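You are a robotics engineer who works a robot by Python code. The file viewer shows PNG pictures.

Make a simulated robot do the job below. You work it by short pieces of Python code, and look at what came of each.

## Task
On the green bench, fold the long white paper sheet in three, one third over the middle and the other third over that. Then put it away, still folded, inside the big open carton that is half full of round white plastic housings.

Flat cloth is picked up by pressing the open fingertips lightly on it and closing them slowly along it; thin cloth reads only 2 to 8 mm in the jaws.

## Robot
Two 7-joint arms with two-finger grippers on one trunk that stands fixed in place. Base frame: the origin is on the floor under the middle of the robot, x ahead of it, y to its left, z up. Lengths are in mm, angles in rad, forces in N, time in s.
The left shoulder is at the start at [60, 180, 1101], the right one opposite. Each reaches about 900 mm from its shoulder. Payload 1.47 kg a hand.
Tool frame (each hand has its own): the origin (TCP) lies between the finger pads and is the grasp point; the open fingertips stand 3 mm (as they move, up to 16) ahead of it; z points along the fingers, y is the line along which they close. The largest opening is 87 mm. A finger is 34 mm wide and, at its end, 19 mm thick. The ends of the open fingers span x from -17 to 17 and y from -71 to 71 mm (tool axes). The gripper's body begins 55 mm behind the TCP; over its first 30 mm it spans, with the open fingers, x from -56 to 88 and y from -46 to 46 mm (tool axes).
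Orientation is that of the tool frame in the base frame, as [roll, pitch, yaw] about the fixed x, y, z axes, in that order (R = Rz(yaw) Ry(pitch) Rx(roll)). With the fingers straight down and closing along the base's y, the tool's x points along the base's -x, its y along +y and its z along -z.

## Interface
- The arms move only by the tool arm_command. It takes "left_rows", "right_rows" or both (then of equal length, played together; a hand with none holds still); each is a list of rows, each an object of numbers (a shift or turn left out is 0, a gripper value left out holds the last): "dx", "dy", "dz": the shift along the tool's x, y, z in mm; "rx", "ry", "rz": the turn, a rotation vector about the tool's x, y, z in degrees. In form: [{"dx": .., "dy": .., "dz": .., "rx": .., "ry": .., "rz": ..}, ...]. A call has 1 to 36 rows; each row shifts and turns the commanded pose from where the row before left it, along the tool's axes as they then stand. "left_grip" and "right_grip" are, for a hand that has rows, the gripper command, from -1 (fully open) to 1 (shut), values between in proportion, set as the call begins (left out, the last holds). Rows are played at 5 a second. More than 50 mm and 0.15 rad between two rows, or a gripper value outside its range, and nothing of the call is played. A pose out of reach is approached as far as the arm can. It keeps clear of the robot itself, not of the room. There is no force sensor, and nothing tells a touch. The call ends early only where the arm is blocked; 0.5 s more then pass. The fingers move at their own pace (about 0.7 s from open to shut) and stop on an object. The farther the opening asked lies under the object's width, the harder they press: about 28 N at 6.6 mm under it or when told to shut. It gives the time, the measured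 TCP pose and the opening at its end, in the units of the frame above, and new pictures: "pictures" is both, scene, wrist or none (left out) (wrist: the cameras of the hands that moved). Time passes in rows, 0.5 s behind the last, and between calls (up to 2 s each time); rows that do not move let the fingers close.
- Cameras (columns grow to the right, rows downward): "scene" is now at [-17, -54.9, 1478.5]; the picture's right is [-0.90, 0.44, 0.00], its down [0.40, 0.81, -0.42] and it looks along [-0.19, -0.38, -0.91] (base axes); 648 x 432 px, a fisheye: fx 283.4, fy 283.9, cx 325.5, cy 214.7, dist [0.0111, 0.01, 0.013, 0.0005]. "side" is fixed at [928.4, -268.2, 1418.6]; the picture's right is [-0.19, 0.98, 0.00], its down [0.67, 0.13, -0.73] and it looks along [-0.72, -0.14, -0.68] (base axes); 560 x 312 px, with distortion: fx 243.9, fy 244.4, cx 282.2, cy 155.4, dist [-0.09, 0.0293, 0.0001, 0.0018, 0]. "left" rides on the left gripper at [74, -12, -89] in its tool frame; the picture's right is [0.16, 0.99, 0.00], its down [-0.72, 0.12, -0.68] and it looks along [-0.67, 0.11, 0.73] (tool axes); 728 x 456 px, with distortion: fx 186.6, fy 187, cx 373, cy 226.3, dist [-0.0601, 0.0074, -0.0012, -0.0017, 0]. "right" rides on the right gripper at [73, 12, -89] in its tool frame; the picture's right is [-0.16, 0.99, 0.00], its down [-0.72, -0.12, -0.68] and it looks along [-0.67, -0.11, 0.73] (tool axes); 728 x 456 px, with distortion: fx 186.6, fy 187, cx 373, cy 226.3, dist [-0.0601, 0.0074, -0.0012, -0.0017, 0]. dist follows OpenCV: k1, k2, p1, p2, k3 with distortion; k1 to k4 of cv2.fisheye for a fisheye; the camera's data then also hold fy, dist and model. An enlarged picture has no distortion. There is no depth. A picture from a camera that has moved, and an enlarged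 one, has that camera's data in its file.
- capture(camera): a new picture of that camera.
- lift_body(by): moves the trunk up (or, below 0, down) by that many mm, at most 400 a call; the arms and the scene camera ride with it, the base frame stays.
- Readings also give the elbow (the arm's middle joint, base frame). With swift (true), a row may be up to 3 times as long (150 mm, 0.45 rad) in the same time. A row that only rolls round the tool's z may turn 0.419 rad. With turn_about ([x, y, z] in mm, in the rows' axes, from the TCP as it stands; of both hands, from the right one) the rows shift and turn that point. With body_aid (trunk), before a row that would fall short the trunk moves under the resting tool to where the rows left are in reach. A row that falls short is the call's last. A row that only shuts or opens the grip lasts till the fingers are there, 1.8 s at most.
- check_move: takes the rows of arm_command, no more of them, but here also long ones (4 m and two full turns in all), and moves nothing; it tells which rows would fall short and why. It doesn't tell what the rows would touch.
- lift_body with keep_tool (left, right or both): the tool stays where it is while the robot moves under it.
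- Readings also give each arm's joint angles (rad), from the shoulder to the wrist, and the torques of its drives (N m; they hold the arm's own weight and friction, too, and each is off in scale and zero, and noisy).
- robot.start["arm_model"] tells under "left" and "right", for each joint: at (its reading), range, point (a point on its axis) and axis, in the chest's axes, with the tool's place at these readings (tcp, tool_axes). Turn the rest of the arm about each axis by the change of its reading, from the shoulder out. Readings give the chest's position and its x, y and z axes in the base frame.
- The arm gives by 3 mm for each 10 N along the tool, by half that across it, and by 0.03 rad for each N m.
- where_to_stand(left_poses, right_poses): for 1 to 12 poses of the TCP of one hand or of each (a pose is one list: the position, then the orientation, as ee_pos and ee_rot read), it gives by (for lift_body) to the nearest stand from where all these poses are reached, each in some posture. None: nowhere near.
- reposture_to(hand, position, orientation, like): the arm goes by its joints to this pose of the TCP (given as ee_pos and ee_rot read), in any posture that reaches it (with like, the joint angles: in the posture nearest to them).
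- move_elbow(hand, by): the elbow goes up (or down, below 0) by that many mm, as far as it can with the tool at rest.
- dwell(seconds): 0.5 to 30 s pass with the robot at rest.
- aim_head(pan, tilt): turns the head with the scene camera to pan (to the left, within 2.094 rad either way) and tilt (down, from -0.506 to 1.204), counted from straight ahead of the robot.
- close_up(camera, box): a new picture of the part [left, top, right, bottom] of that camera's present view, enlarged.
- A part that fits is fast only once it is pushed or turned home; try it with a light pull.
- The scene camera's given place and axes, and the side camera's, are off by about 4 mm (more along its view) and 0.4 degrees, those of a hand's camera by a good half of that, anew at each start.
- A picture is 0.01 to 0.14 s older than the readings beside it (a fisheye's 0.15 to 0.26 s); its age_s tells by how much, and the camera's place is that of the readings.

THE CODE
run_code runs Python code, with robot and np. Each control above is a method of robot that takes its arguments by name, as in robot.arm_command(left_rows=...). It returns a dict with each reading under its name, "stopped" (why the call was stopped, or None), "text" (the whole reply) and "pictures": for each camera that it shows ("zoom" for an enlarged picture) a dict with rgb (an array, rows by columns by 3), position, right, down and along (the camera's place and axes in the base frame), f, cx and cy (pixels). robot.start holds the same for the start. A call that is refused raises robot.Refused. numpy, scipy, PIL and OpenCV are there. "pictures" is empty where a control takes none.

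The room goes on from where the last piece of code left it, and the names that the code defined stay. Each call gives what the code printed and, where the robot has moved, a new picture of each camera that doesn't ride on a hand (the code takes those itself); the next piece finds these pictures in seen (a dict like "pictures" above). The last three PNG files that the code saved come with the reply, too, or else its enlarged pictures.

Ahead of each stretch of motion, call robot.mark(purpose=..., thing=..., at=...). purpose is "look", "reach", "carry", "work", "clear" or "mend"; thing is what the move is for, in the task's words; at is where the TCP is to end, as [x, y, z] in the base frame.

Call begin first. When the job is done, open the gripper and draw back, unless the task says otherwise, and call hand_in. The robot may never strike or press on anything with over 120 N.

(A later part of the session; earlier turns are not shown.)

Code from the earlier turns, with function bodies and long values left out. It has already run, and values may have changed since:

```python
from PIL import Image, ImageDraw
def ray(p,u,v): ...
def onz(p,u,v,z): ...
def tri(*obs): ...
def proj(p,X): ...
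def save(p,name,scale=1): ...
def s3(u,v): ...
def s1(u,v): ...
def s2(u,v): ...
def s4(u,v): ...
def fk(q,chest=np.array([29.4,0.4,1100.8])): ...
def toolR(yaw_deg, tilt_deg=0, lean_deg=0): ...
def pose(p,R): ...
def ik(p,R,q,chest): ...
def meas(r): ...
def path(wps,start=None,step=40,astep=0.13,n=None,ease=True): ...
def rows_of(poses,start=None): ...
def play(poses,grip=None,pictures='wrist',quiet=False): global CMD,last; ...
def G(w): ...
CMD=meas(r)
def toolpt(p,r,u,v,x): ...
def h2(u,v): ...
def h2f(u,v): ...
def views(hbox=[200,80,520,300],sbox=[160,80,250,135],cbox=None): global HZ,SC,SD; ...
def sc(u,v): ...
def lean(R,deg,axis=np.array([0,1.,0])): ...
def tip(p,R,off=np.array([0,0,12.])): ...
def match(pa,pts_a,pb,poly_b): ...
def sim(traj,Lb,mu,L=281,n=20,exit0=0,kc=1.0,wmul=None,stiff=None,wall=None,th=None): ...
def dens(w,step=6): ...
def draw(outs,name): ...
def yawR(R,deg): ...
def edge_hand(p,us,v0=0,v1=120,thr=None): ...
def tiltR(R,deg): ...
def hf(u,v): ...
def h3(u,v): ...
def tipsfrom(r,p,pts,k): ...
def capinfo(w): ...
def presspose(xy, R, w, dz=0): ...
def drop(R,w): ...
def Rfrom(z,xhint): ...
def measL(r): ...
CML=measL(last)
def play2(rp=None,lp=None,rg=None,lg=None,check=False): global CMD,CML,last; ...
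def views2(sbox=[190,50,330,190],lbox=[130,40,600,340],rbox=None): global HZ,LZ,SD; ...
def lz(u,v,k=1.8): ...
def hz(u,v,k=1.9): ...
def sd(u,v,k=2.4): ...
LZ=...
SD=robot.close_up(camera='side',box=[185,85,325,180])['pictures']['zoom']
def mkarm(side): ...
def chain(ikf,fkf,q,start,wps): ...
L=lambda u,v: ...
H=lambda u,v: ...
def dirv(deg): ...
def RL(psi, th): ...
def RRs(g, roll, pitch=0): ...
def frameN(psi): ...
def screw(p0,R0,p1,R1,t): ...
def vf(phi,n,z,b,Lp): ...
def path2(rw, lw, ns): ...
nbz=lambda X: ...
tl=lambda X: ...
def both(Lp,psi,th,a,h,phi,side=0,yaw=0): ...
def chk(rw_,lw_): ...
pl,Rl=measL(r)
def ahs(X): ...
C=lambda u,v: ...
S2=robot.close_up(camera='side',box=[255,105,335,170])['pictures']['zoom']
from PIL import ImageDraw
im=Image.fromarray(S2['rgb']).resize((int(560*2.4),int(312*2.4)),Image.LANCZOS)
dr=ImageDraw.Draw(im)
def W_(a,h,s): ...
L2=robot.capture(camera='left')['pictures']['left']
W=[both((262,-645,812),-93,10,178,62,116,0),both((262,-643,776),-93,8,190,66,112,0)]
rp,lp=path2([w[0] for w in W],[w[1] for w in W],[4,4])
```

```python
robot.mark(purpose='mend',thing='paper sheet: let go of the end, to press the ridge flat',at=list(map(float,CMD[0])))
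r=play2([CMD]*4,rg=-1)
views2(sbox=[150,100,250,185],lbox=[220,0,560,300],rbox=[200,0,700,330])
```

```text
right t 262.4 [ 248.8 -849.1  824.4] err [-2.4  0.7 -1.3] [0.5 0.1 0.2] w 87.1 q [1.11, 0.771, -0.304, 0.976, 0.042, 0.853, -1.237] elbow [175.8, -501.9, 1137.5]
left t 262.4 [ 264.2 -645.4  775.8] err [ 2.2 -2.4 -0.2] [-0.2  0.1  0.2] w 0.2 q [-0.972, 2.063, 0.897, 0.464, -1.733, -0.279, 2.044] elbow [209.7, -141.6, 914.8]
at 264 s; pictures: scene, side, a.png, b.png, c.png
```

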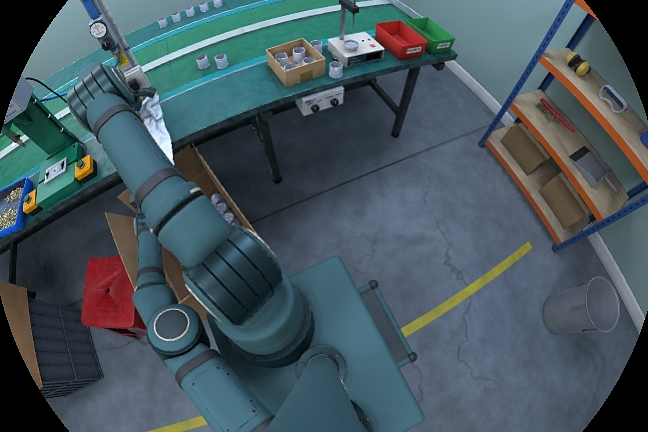

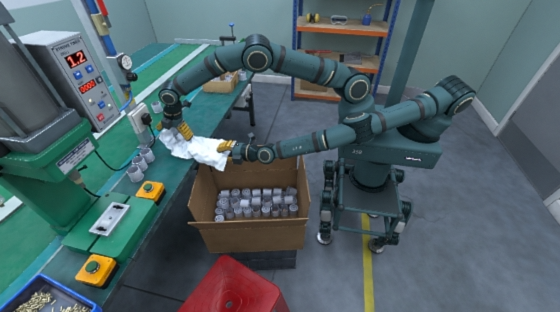

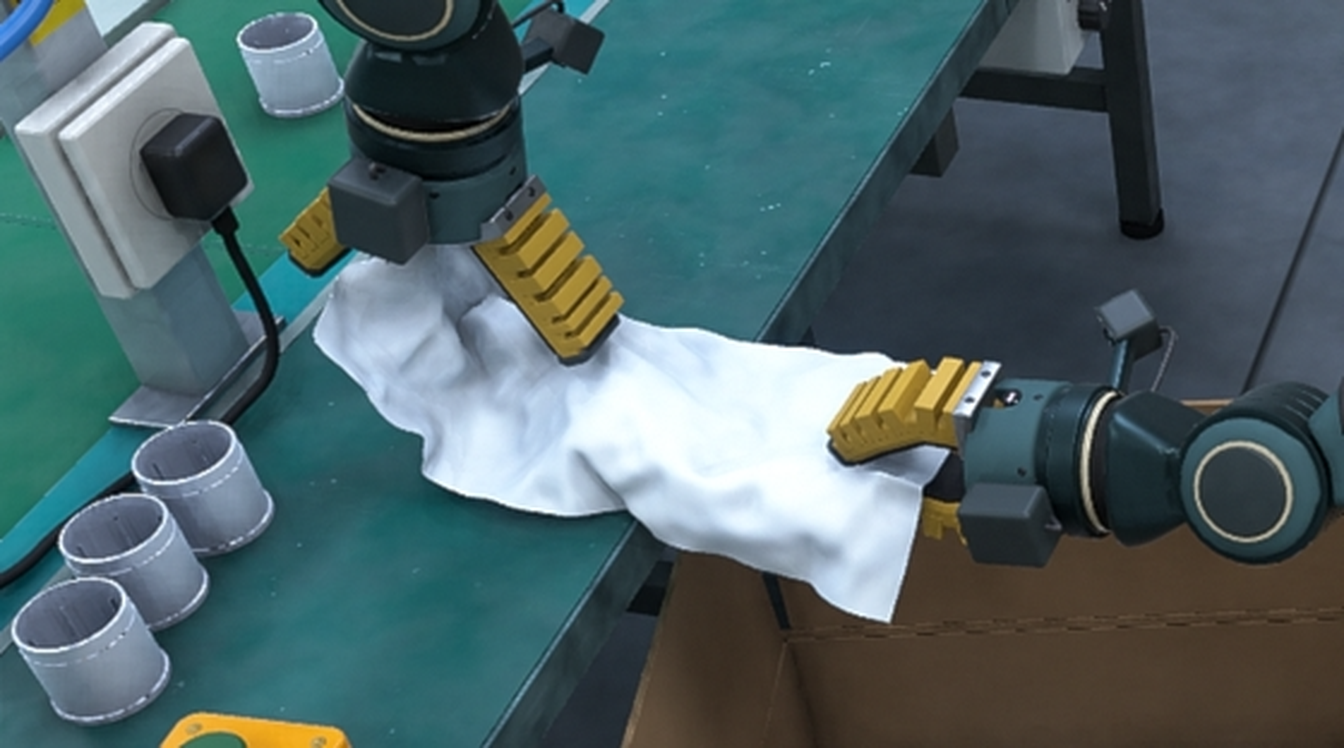

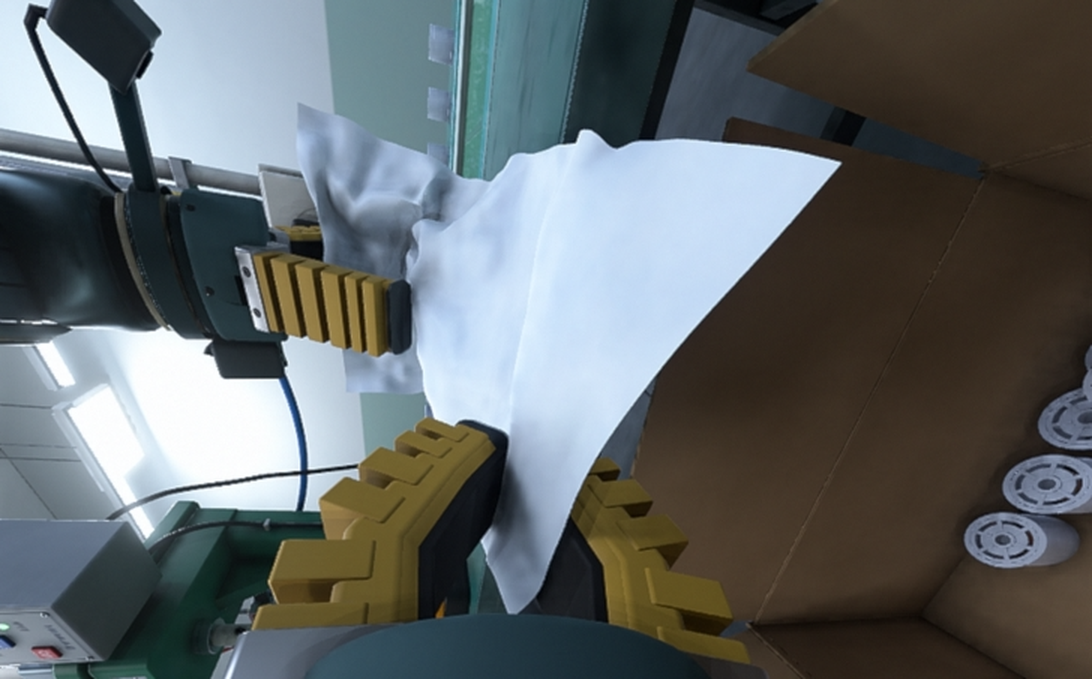

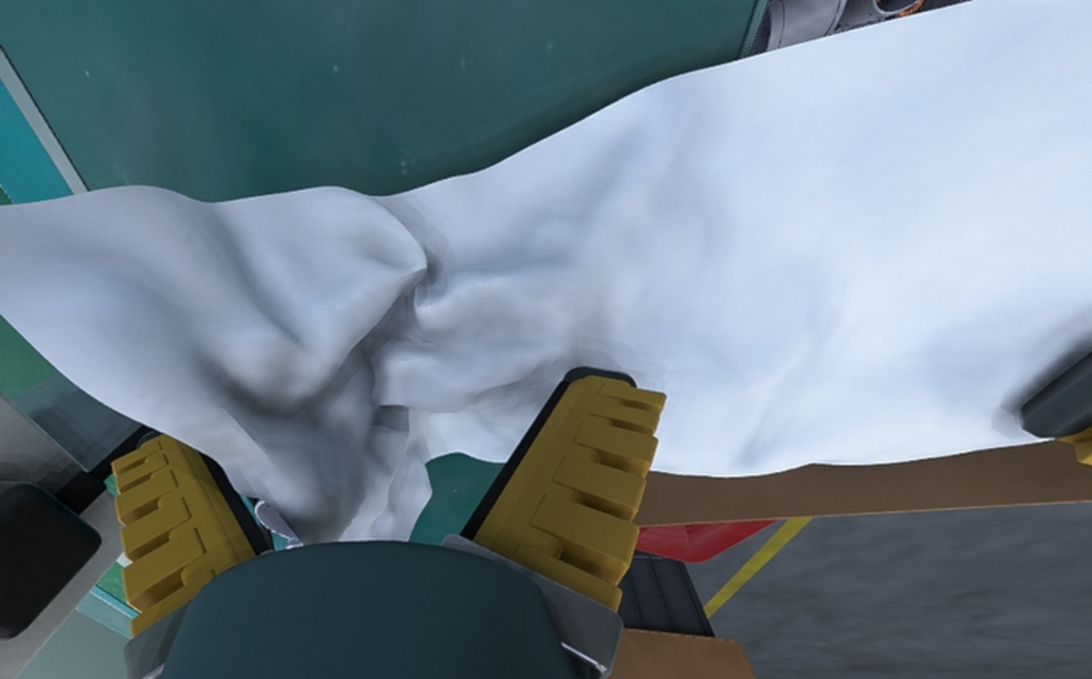

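```python
p,R=meas(r)
for nm,obs in [('buckle',[H(427,265),L(415,222)]),('NF',[sd(315,340),L(347,391)]),('front bend',[sd(422,470)]),]:
    if len(obs)>1: print(nm,tri(*obs))
    else: print(nm,onz(*obs[0],753).round())
print('front edge on bench',[onz(*sd(u,v),752).round() for u,v in [(470,497),(560,516),(625,512)]])
print('back edge on bench',[onz(*H(u,v),754).round() for u,v in [(400,195),(480,172),(570,125),(660,82),(740,60)]])
Rp=toolR(90,0,-14);print(Rp.round(2),CMD[1].round(2))
pp=presspose((243,-858),Rp,87,1.5);print(pp[0],pp[0]+Rp@np.array([0,62,3.]))
rp=path([(pp[0]+[0,0,22],Rp),pp],start=CMD,n=6)
play2(rp,check=True)
```

```text
buckle (array([ 208. , -830.5,  806.3]), [4.4, 4.4])
NF (array([ 326.8, -856.3,  857.8]), [1.4, 1.4])
front bend [ 297. -859.  753.]
front edge on bench [array([ 309., -828.,  752.]), array([ 313., -781.,  752.]), array([ 305., -752.,  752.])]
back edge on bench [array([ 192., -846.,  754.]), array([ 191., -818.,  754.]), array([ 185., -792.,  754.]), array([ 181., -771.,  754.]), array([ 181., -754.,  754.])]
[[-1.    0.   -0.  ]
 [ 0.    0.97 -0.24]
 [-0.   -0.24 -0.97]] [[-1.    0.05 -0.01]
 [ 0.05  0.97 -0.24]
 [ 0.   -0.24 -0.97]]
[ 243.         -854.85501536  767.66942688] [ 243.         -795.42244601  749.75938218]
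every row is in reach
at 266 s; pictures: scene, side
```

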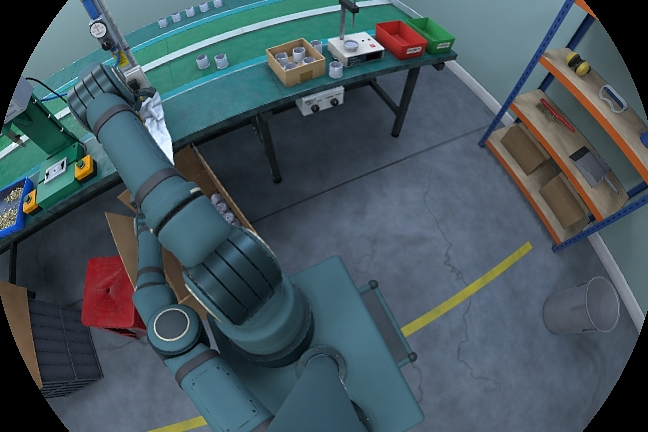

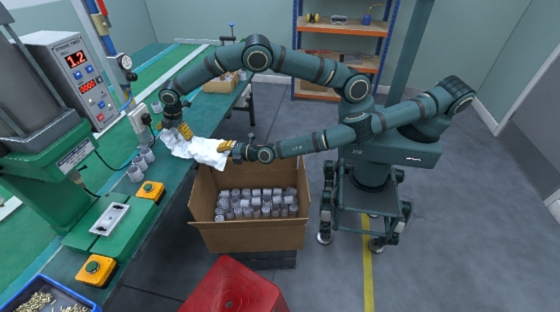

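```python
robot.mark(purpose='mend',thing='paper sheet: press the ridge flat on the bench',at=list(map(float,pp[0])))
r=play2(path([(pp[0]+[0,0,24],Rp)],start=CMD,n=4))
views2(sbox=[150,100,250,185],lbox=[220,0,560,300],rbox=[150,0,650,330])
```

```text
right t 267.5 [ 242.1 -854.8  789.3] err [-0.9  0.1 -2.4] [ 0.2  0.3 -0. ] w 87.1 q [1.15, 0.827, -0.274, 0.96, 0.047, 0.801, -1.302] elbow [171.6, -508.6, 1114.8]
left t 267.5 [ 264.1 -645.4  775.7] err [ 2.1 -2.4 -0.3] [-0.2  0.   0.1] w 0.2 q [-0.972, 2.061, 0.895, 0.466, -1.733, -0.279, 2.046] elbow [210.8, -140.7, 916.6]
at 269 s; pictures: scene, side, a.png, b.png, c.png
```

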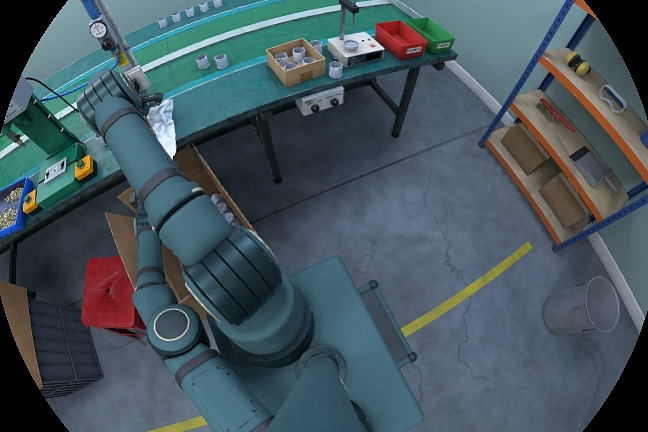

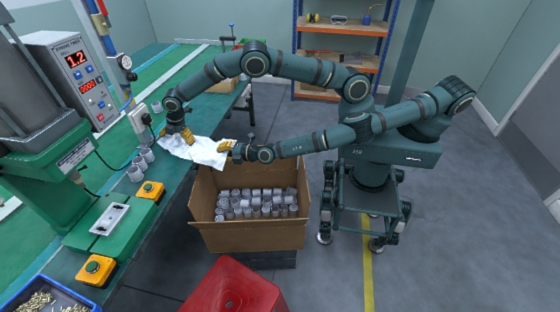

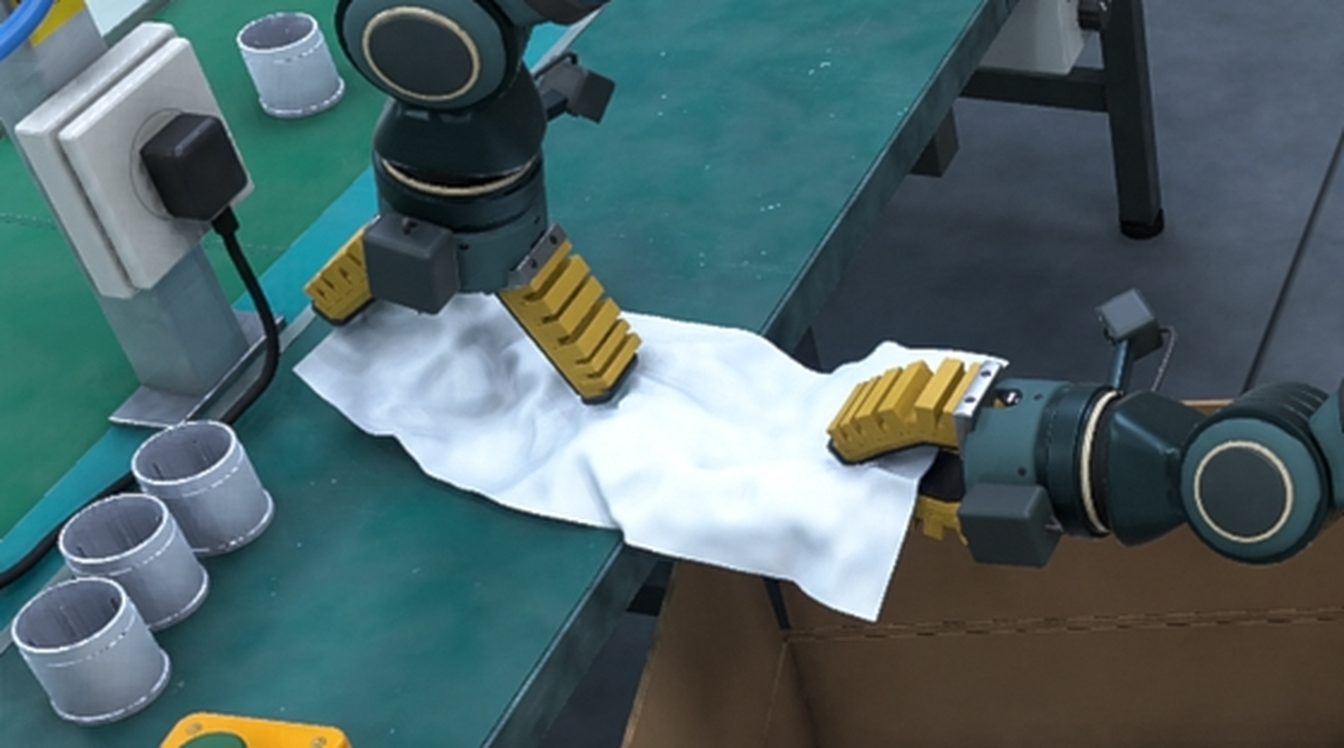

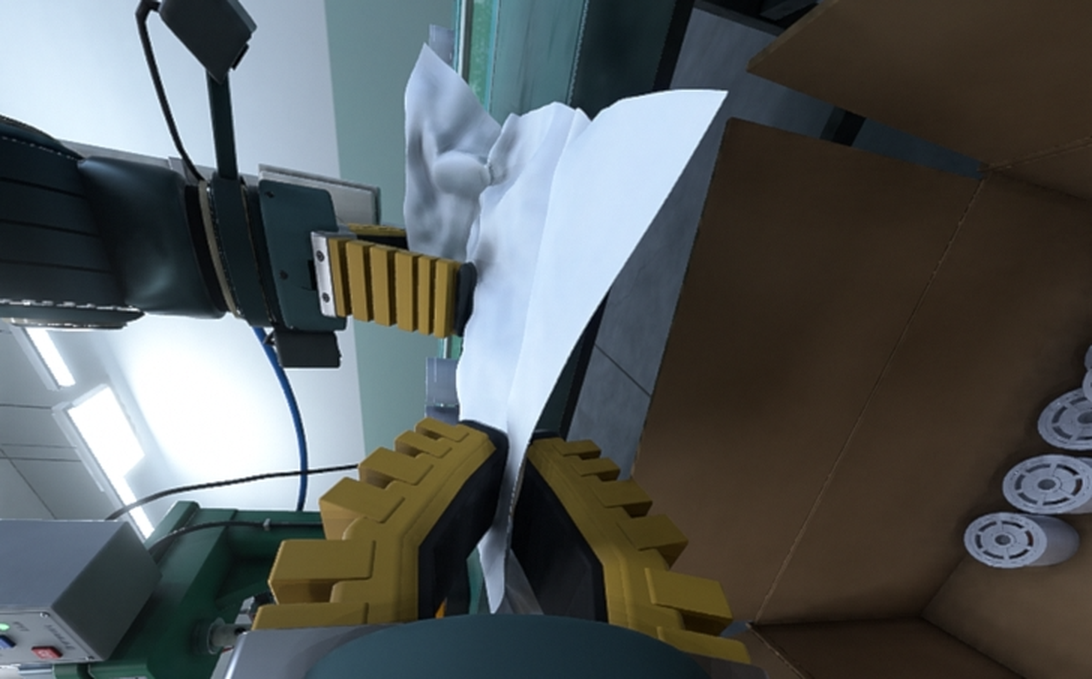

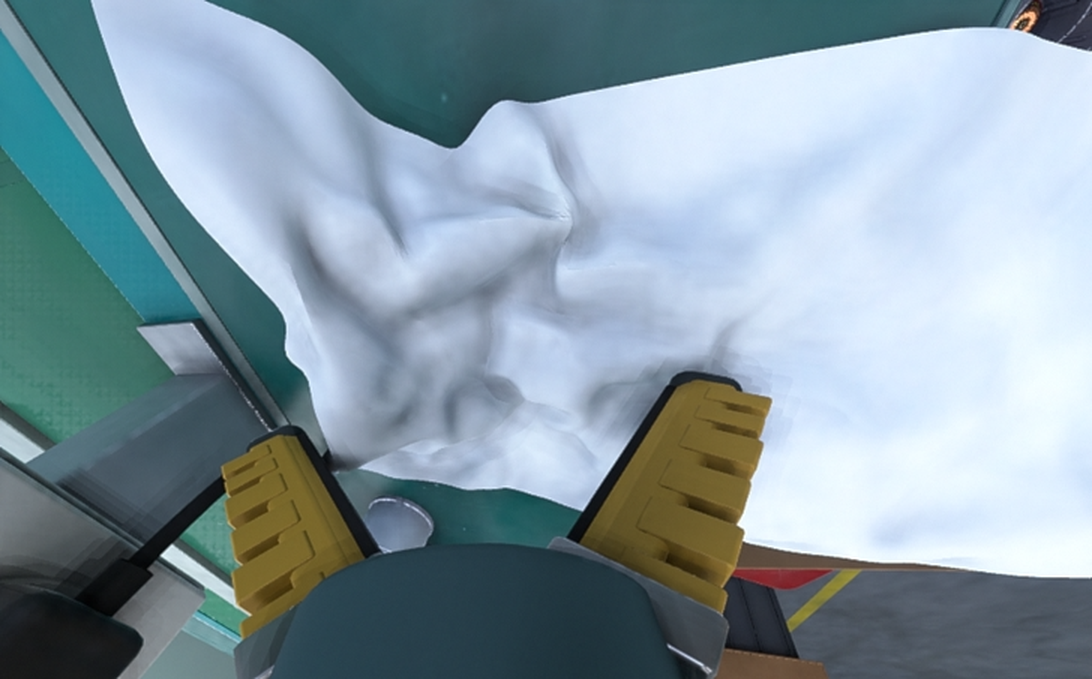

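```python
def nearpress(x,y,tau,w=87,dz=1.5,yaw=90):
    Rp=toolR(yaw,0,-tau);yi,yo,zi,zo=capinfo(w);off=Rp@np.array([0,(yi+yo)/2,(zi+zo)/2])
    return np.array([x-off[0],y-off[1],750+drop(Rp,w)-1.5+dz]),Rp
pp=nearpress(243,-800,26);print(pp[0])
r=play2(path([pp],start=CMD,n=5))
views2(sbox=[150,100,250,185],lbox=[220,0,560,300],rbox=[150,0,650,330])
```

```text
[ 243.         -858.64079858  779.00967682]
right t 272.3 [ 242.1 -857.2  781.6] err [-0.9  1.4  2.6] [ 0.6  0.1 -0. ] w 86.1 q [1.077, 0.777, -0.346, 1.168, -0.002, 0.466, -1.232] elbow [180.6, -496.8, 1138.2]
left t 272.3 [ 264.1 -645.   776.1] err [ 2.1 -2.   0.1] [-0.1  0.   0.2] w 0.2 q [-0.972, 2.063, 0.895, 0.464, -1.733, -0.279, 2.046] elbow [210.0, -140.5, 916.9]
at 274 s; pictures: scene, side, a.png, b.png, c.png
```

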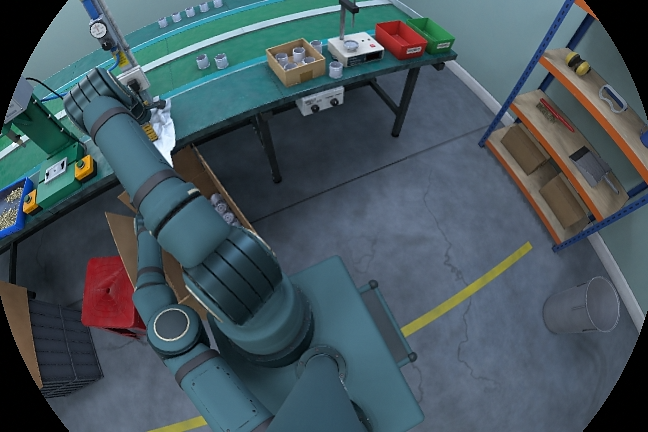

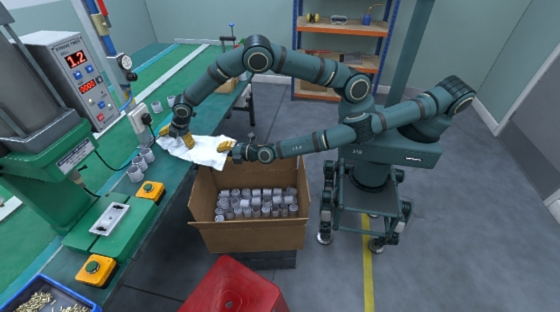

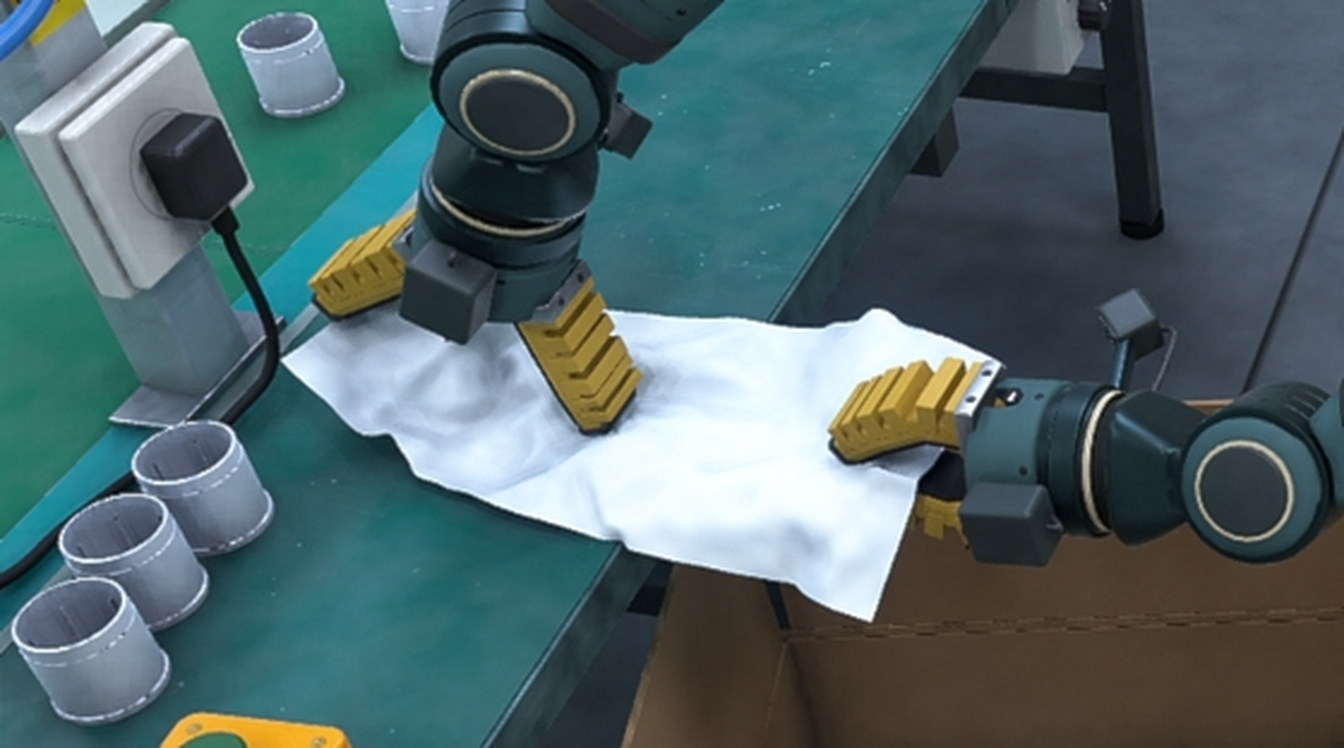

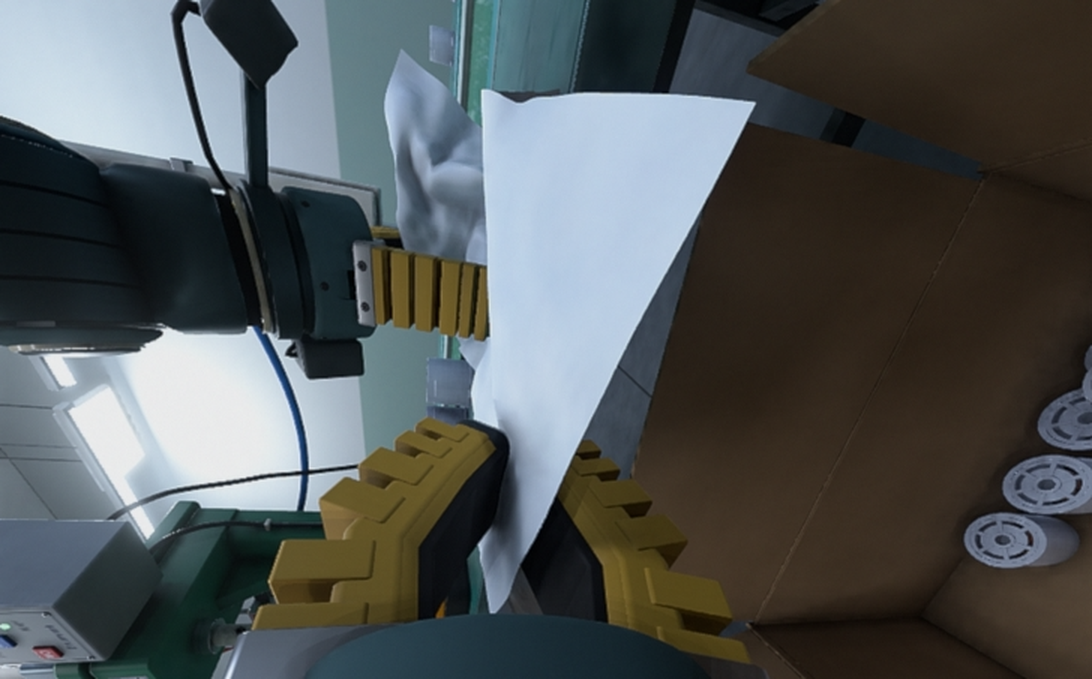

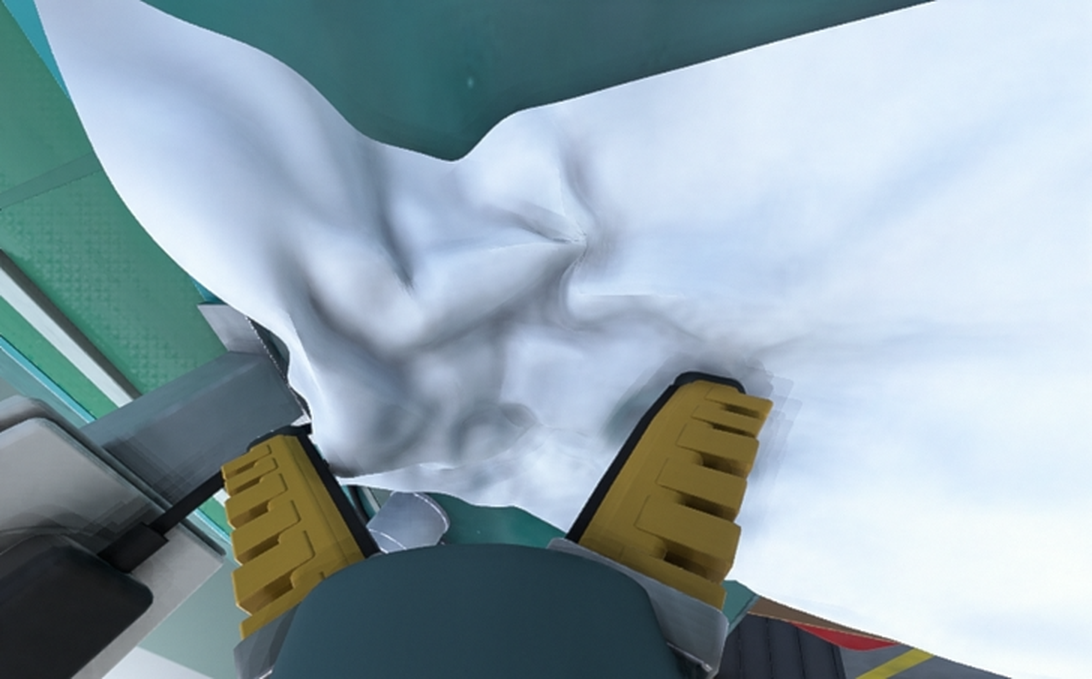

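```python
HF=robot.capture(camera='right')['pictures']['right'];save(HF,'e.png',1.8)
SC=robot.close_up(camera='scene',box=[120,80,200,170])['pictures']['zoom'];save(SC,'d.png',1.5)
print('NF',tri(sd(281,360),H(345,482)))
print('front',[onz(*sd(u,v),753).round() for u,v in [(415,475),(470,495),(550,520),(620,542)]])
print('back',[onz(*H(u,v),754).round() for u,v in [(455,160),(515,112),(600,92),(750,48),(930,0)]])
print('buckle',[onz(*H(585,240),z).round() for z in (760,770,780)])
print('A2',[onz(*L(755,101),z).round() for z in (750,760,770)],tri(L(755,101),sd(1005,363)))
print('A1',[onz(*sd(873,620),z).round() for z in (740,750,760,770)])
```

```text
NF (array([ 273.9, -932.9,  791.5]), [0.9, 0.9])
front [array([ 301., -861.,  753.]), array([ 308., -828.,  753.]), array([ 317., -783.,  753.]), array([ 324., -745.,  753.])]
back [array([ 170., -867.,  754.]), array([ 164., -850.,  754.]), array([ 164., -831.,  754.]), array([ 164., -806.,  754.]), array([ 164., -784.,  754.])]
buckle [array([ 189., -832.,  760.]), array([ 187., -829.,  770.]), array([ 185., -827.,  780.])]
A2 [array([ 177., -638.,  750.]), array([ 180., -622.,  760.]), array([ 184., -606.,  770.])] (array([ 184.2, -606.7,  768.4]), [1.0, 1.0])
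A1 [array([ 338., -620.,  740.]), array([ 347., -615.,  750.]), array([ 355., -610.,  760.]), array([ 364., -604.,  770.])]
at 277 s; pictures: e.png, d.png
```

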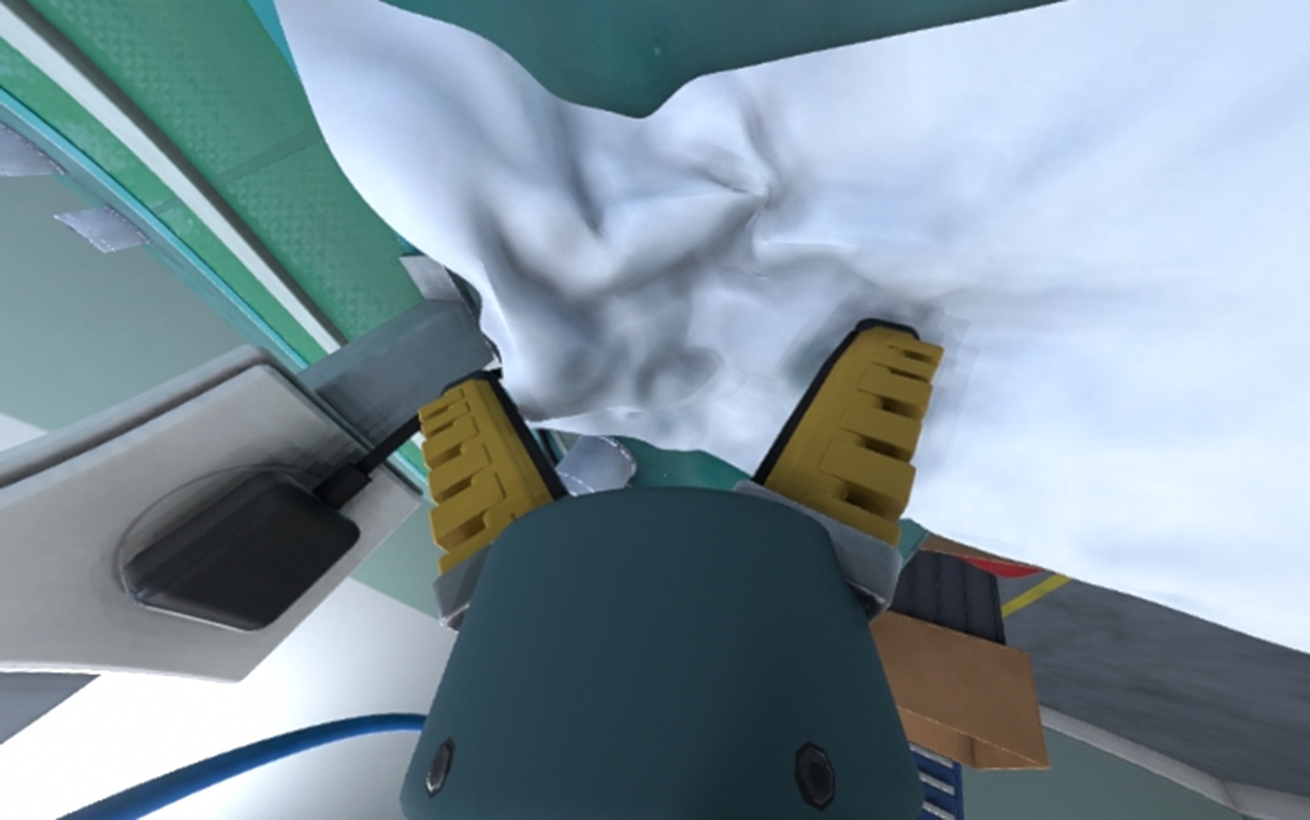

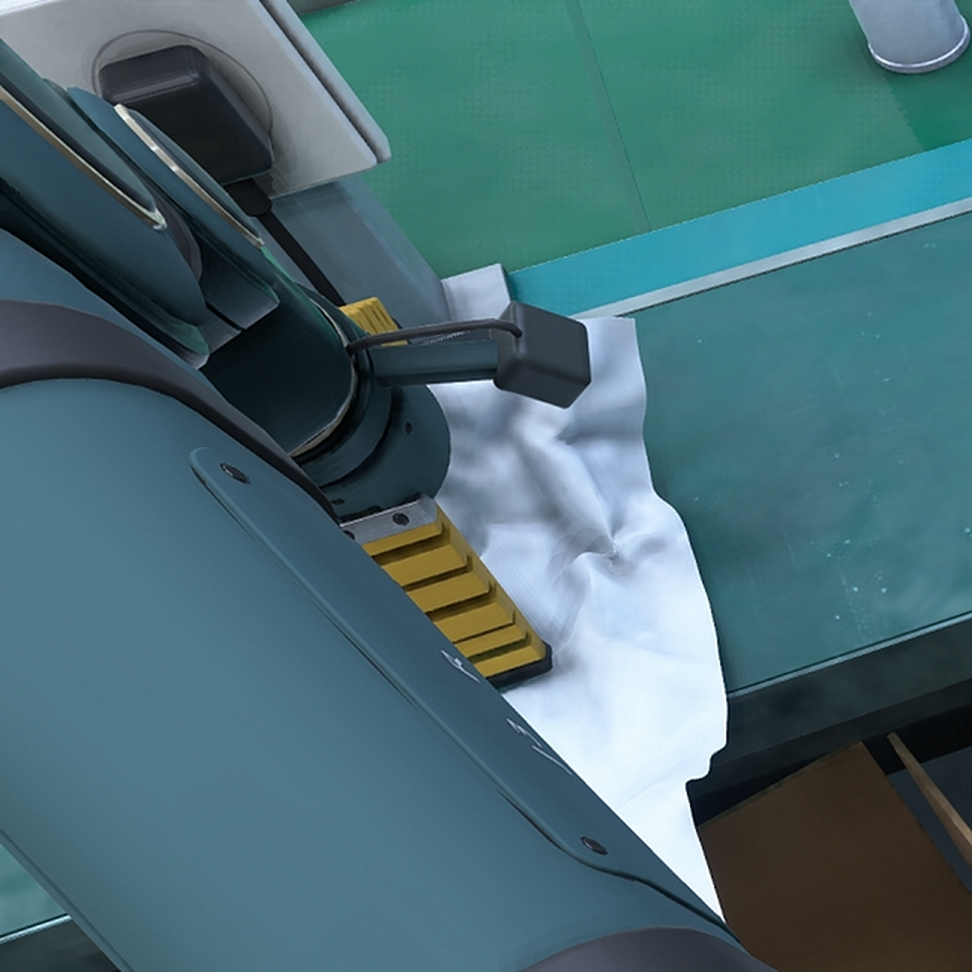

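```python
print('NB',tri(C(635,318),L(402,50)))
Lb=(np.array([266,-603,770.]),RL(-94,6))
pp=nearpress(215,-790,22)
rp,lp=path2([(CMD[0]+[0,0,30],CMD[1]),(pp[0]+[0,0,42],pp[1])],[CML,Lb],[3,4])
if play2(rp,lp,check=True):
    r=play2(rp,lp)
    views2(sbox=[150,100,250,185],lbox=[220,0,560,300],rbox=[150,0,650,330])
```

```text
NB (array([ 140.8, -895.3,  817.5]), [1.5, 1.5])
every row is in reach
right t 280.9 [ 213.1 -852.6  816. ] err [-1.9 -2.1 -1.3] [0.  0.2 0.1] w 87.4 q [1.133, 0.679, -0.302, 1.206, 0.012, 0.564, -1.309] elbow [159.5, -492.4, 1161.5]
left t 280.9 [ 268.2 -604.6  769. ] err [ 2.2 -1.6 -1. ] [-0.3  0.1  0.2] w 0.2 q [-0.724, 2.011, 0.944, 0.862, -1.314, -0.305, 1.414] elbow [279.1, -103.8, 918.5]
at 282 s; pictures: scene, side, a.png, b.png, c.png
```

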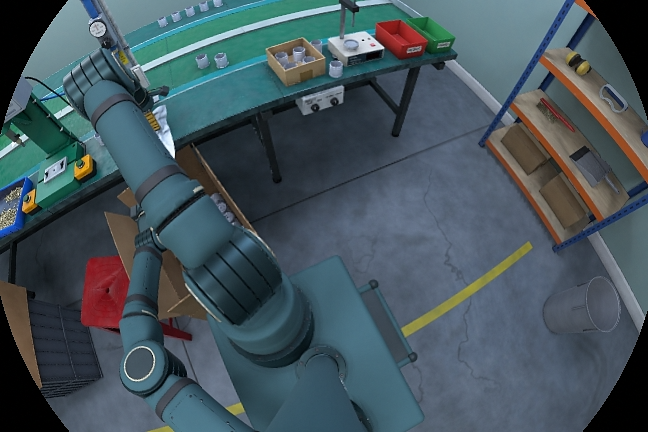

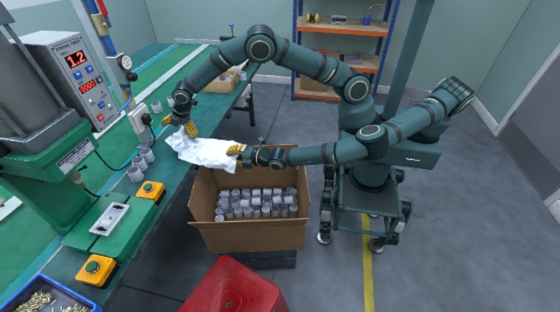

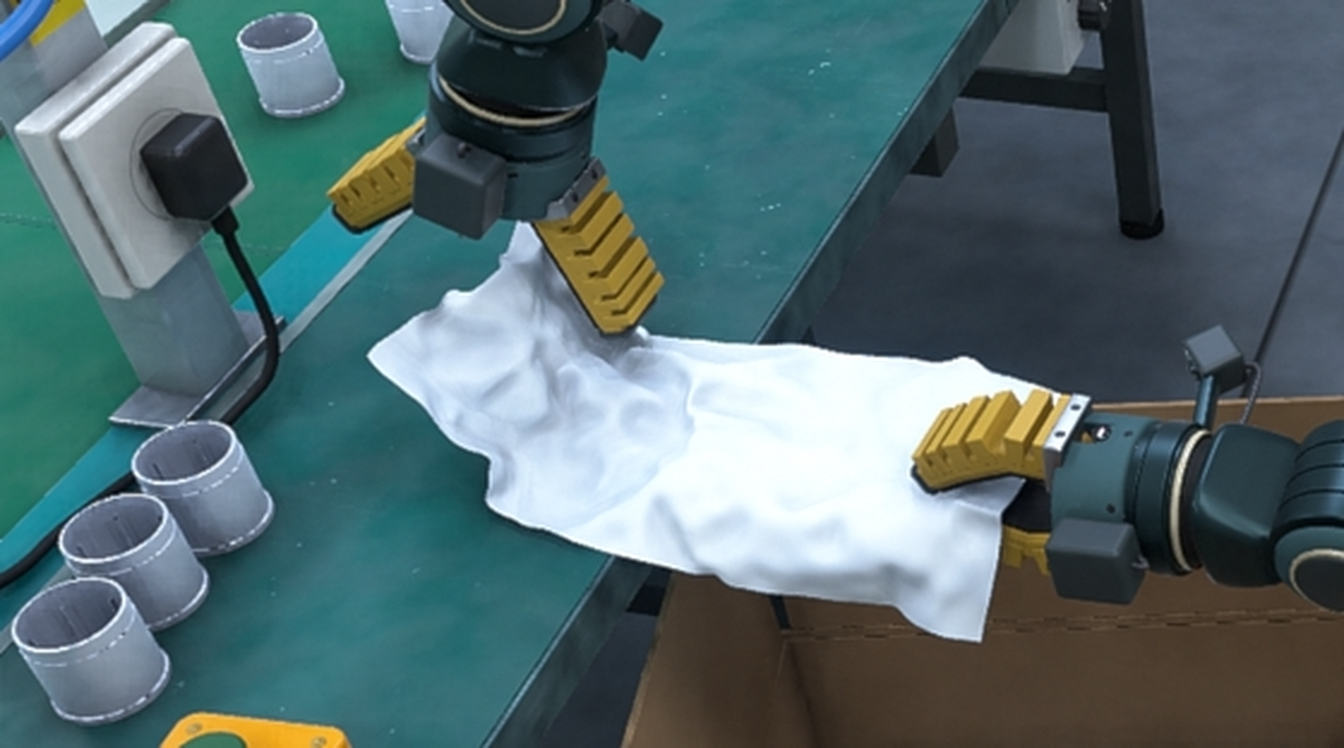

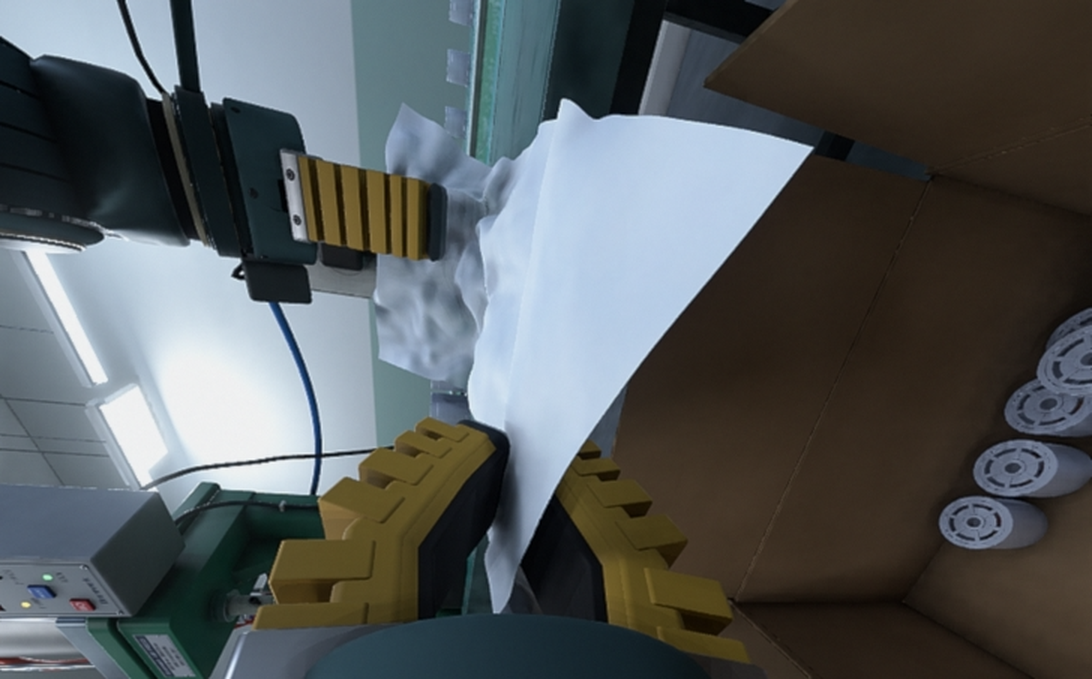

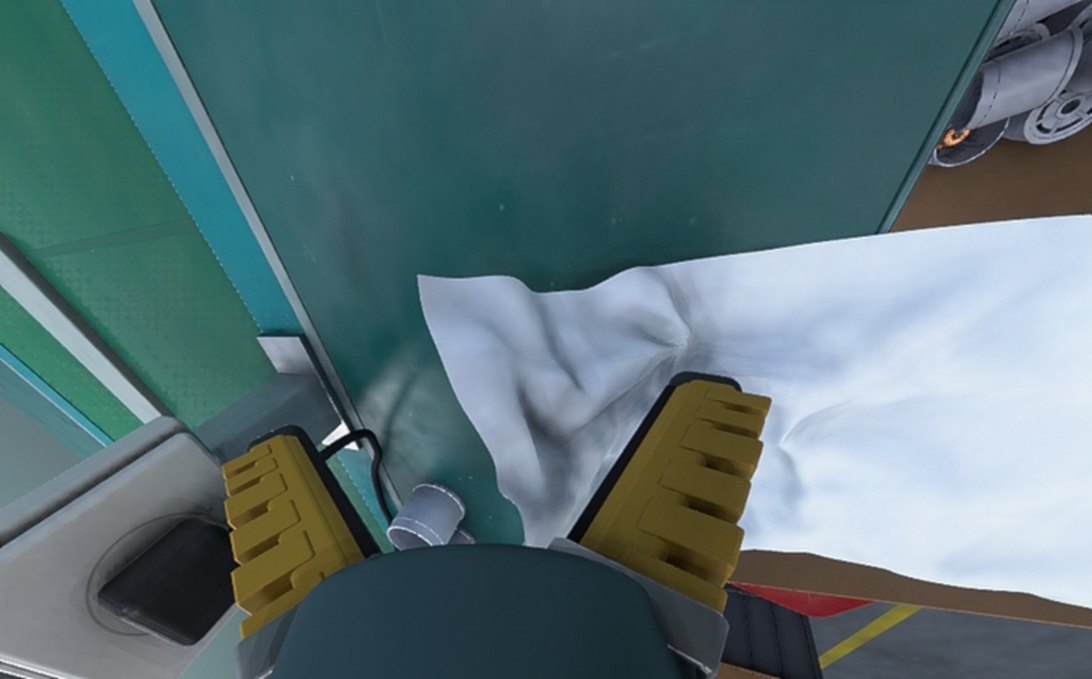

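```python
print('NF',tri(sd(367,356),L(379,358)));print('NB',tri(H(417,275),L(402,103)));print('buckle',tri(H(685,345),L(482,222)),tri(H(685,345),sd(640,372)))
print('dent',tri(H(783,445),sd(692,410)))
eL=np.array([(402,103),(387,140),(386,175),(378,255),(373,300),(379,358)])/1.5
for X,e in match(SD,np.array([(520,222),(500,268),(472,290),(448,292),(435,310),(367,356)])/2.4,LZ,eL): print('end',X,e)
print('front',[onz(*sd(u,v),753).round() for u,v in [(487,503),(530,527),(570,540),(615,557)]])
print('back',[onz(*H(u,v),754).round() for u,v in [(560,291),(640,266),(750,252),(878,236)]])
```

```text
NF (array([ 311.3, -848. ,  838.7]), [2.1, 2.1])
NB (array([ 159.3, -856.4,  820.9]), [0.3, 0.3])
buckle (array([ 203.7, -792.9,  768.6]), [3.6, 3.6]) (array([ 207.8, -791.5,  751.7]), [0.3, 0.3])
dent (array([ 241.8, -748.3,  761.6]), [2.2, 2.2])
end [ 197.6 -838.3  829.8] [0.1, 0.1]
end [ 239.5 -824.4  835. ] [0.1, 0.1]
end [ 262.1 -824.8  838.9] [0.0, 0.0]
end [ 266.9 -833.6  840.2] [0.1, 0.1]
end [ 279.6 -833.1  839.5] [0.1, 0.1]
end [ 311.3 -848.   838.7] [2.1, 2.1]
front [array([ 312., -818.,  753.]), array([ 323., -790.,  753.]), array([ 328., -768.,  753.]), array([ 334., -743.,  753.])]
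back [array([ 186., -839.,  754.]), array([ 179., -811.,  754.]), array([ 177., -780.,  754.]), array([ 175., -752.,  754.])]
at 282 s; pictures: none, as the robot has not moved
```

```python
p1=nearpress(207,-787,20,dz=2);p2=nearpress(262,-785,20,dz=2)
up=lambda pz,h:(pz[0]+np.array([0,0,h]),pz[1])
rp=path([p1],start=CMD,n=5)+[p1]+path([up(p1,22),up(p2,22),p2],start=p1,n=9)+[p2]+path([up(nearpress(245,-785,16),35)],start=p2,n=4)
if play2(rp,check=True):
    robot.mark(purpose='work',thing='paper sheet: flatten the line of the first fold',at=list(map(float,p2[0])))
    r=play2(rp)
    views2(sbox=[150,100,250,185],lbox=[220,0,560,300],rbox=[150,0,650,330])
```

```text
every row is in reach
right t 288.9 [ 243.8 -847.3  803.6] err [-1.2  0.3 -1. ] [0.3 0.1 0. ] w 87.4 q [1.127, 0.761, -0.274, 1.056, 0.016, 0.74, -1.278] elbow [169.3, -500.4, 1136.1]
left t 288.9 [ 268.3 -604.2  768.9] err [ 2.3 -1.2 -1.1] [-0.3  0.1  0.2] w 0.2 q [-0.723, 2.009, 0.942, 0.864, -1.316, -0.305, 1.414] elbow [281.3, -100.2, 916.3]
at 290 s; pictures: scene, side, a.png, b.png, c.png
```

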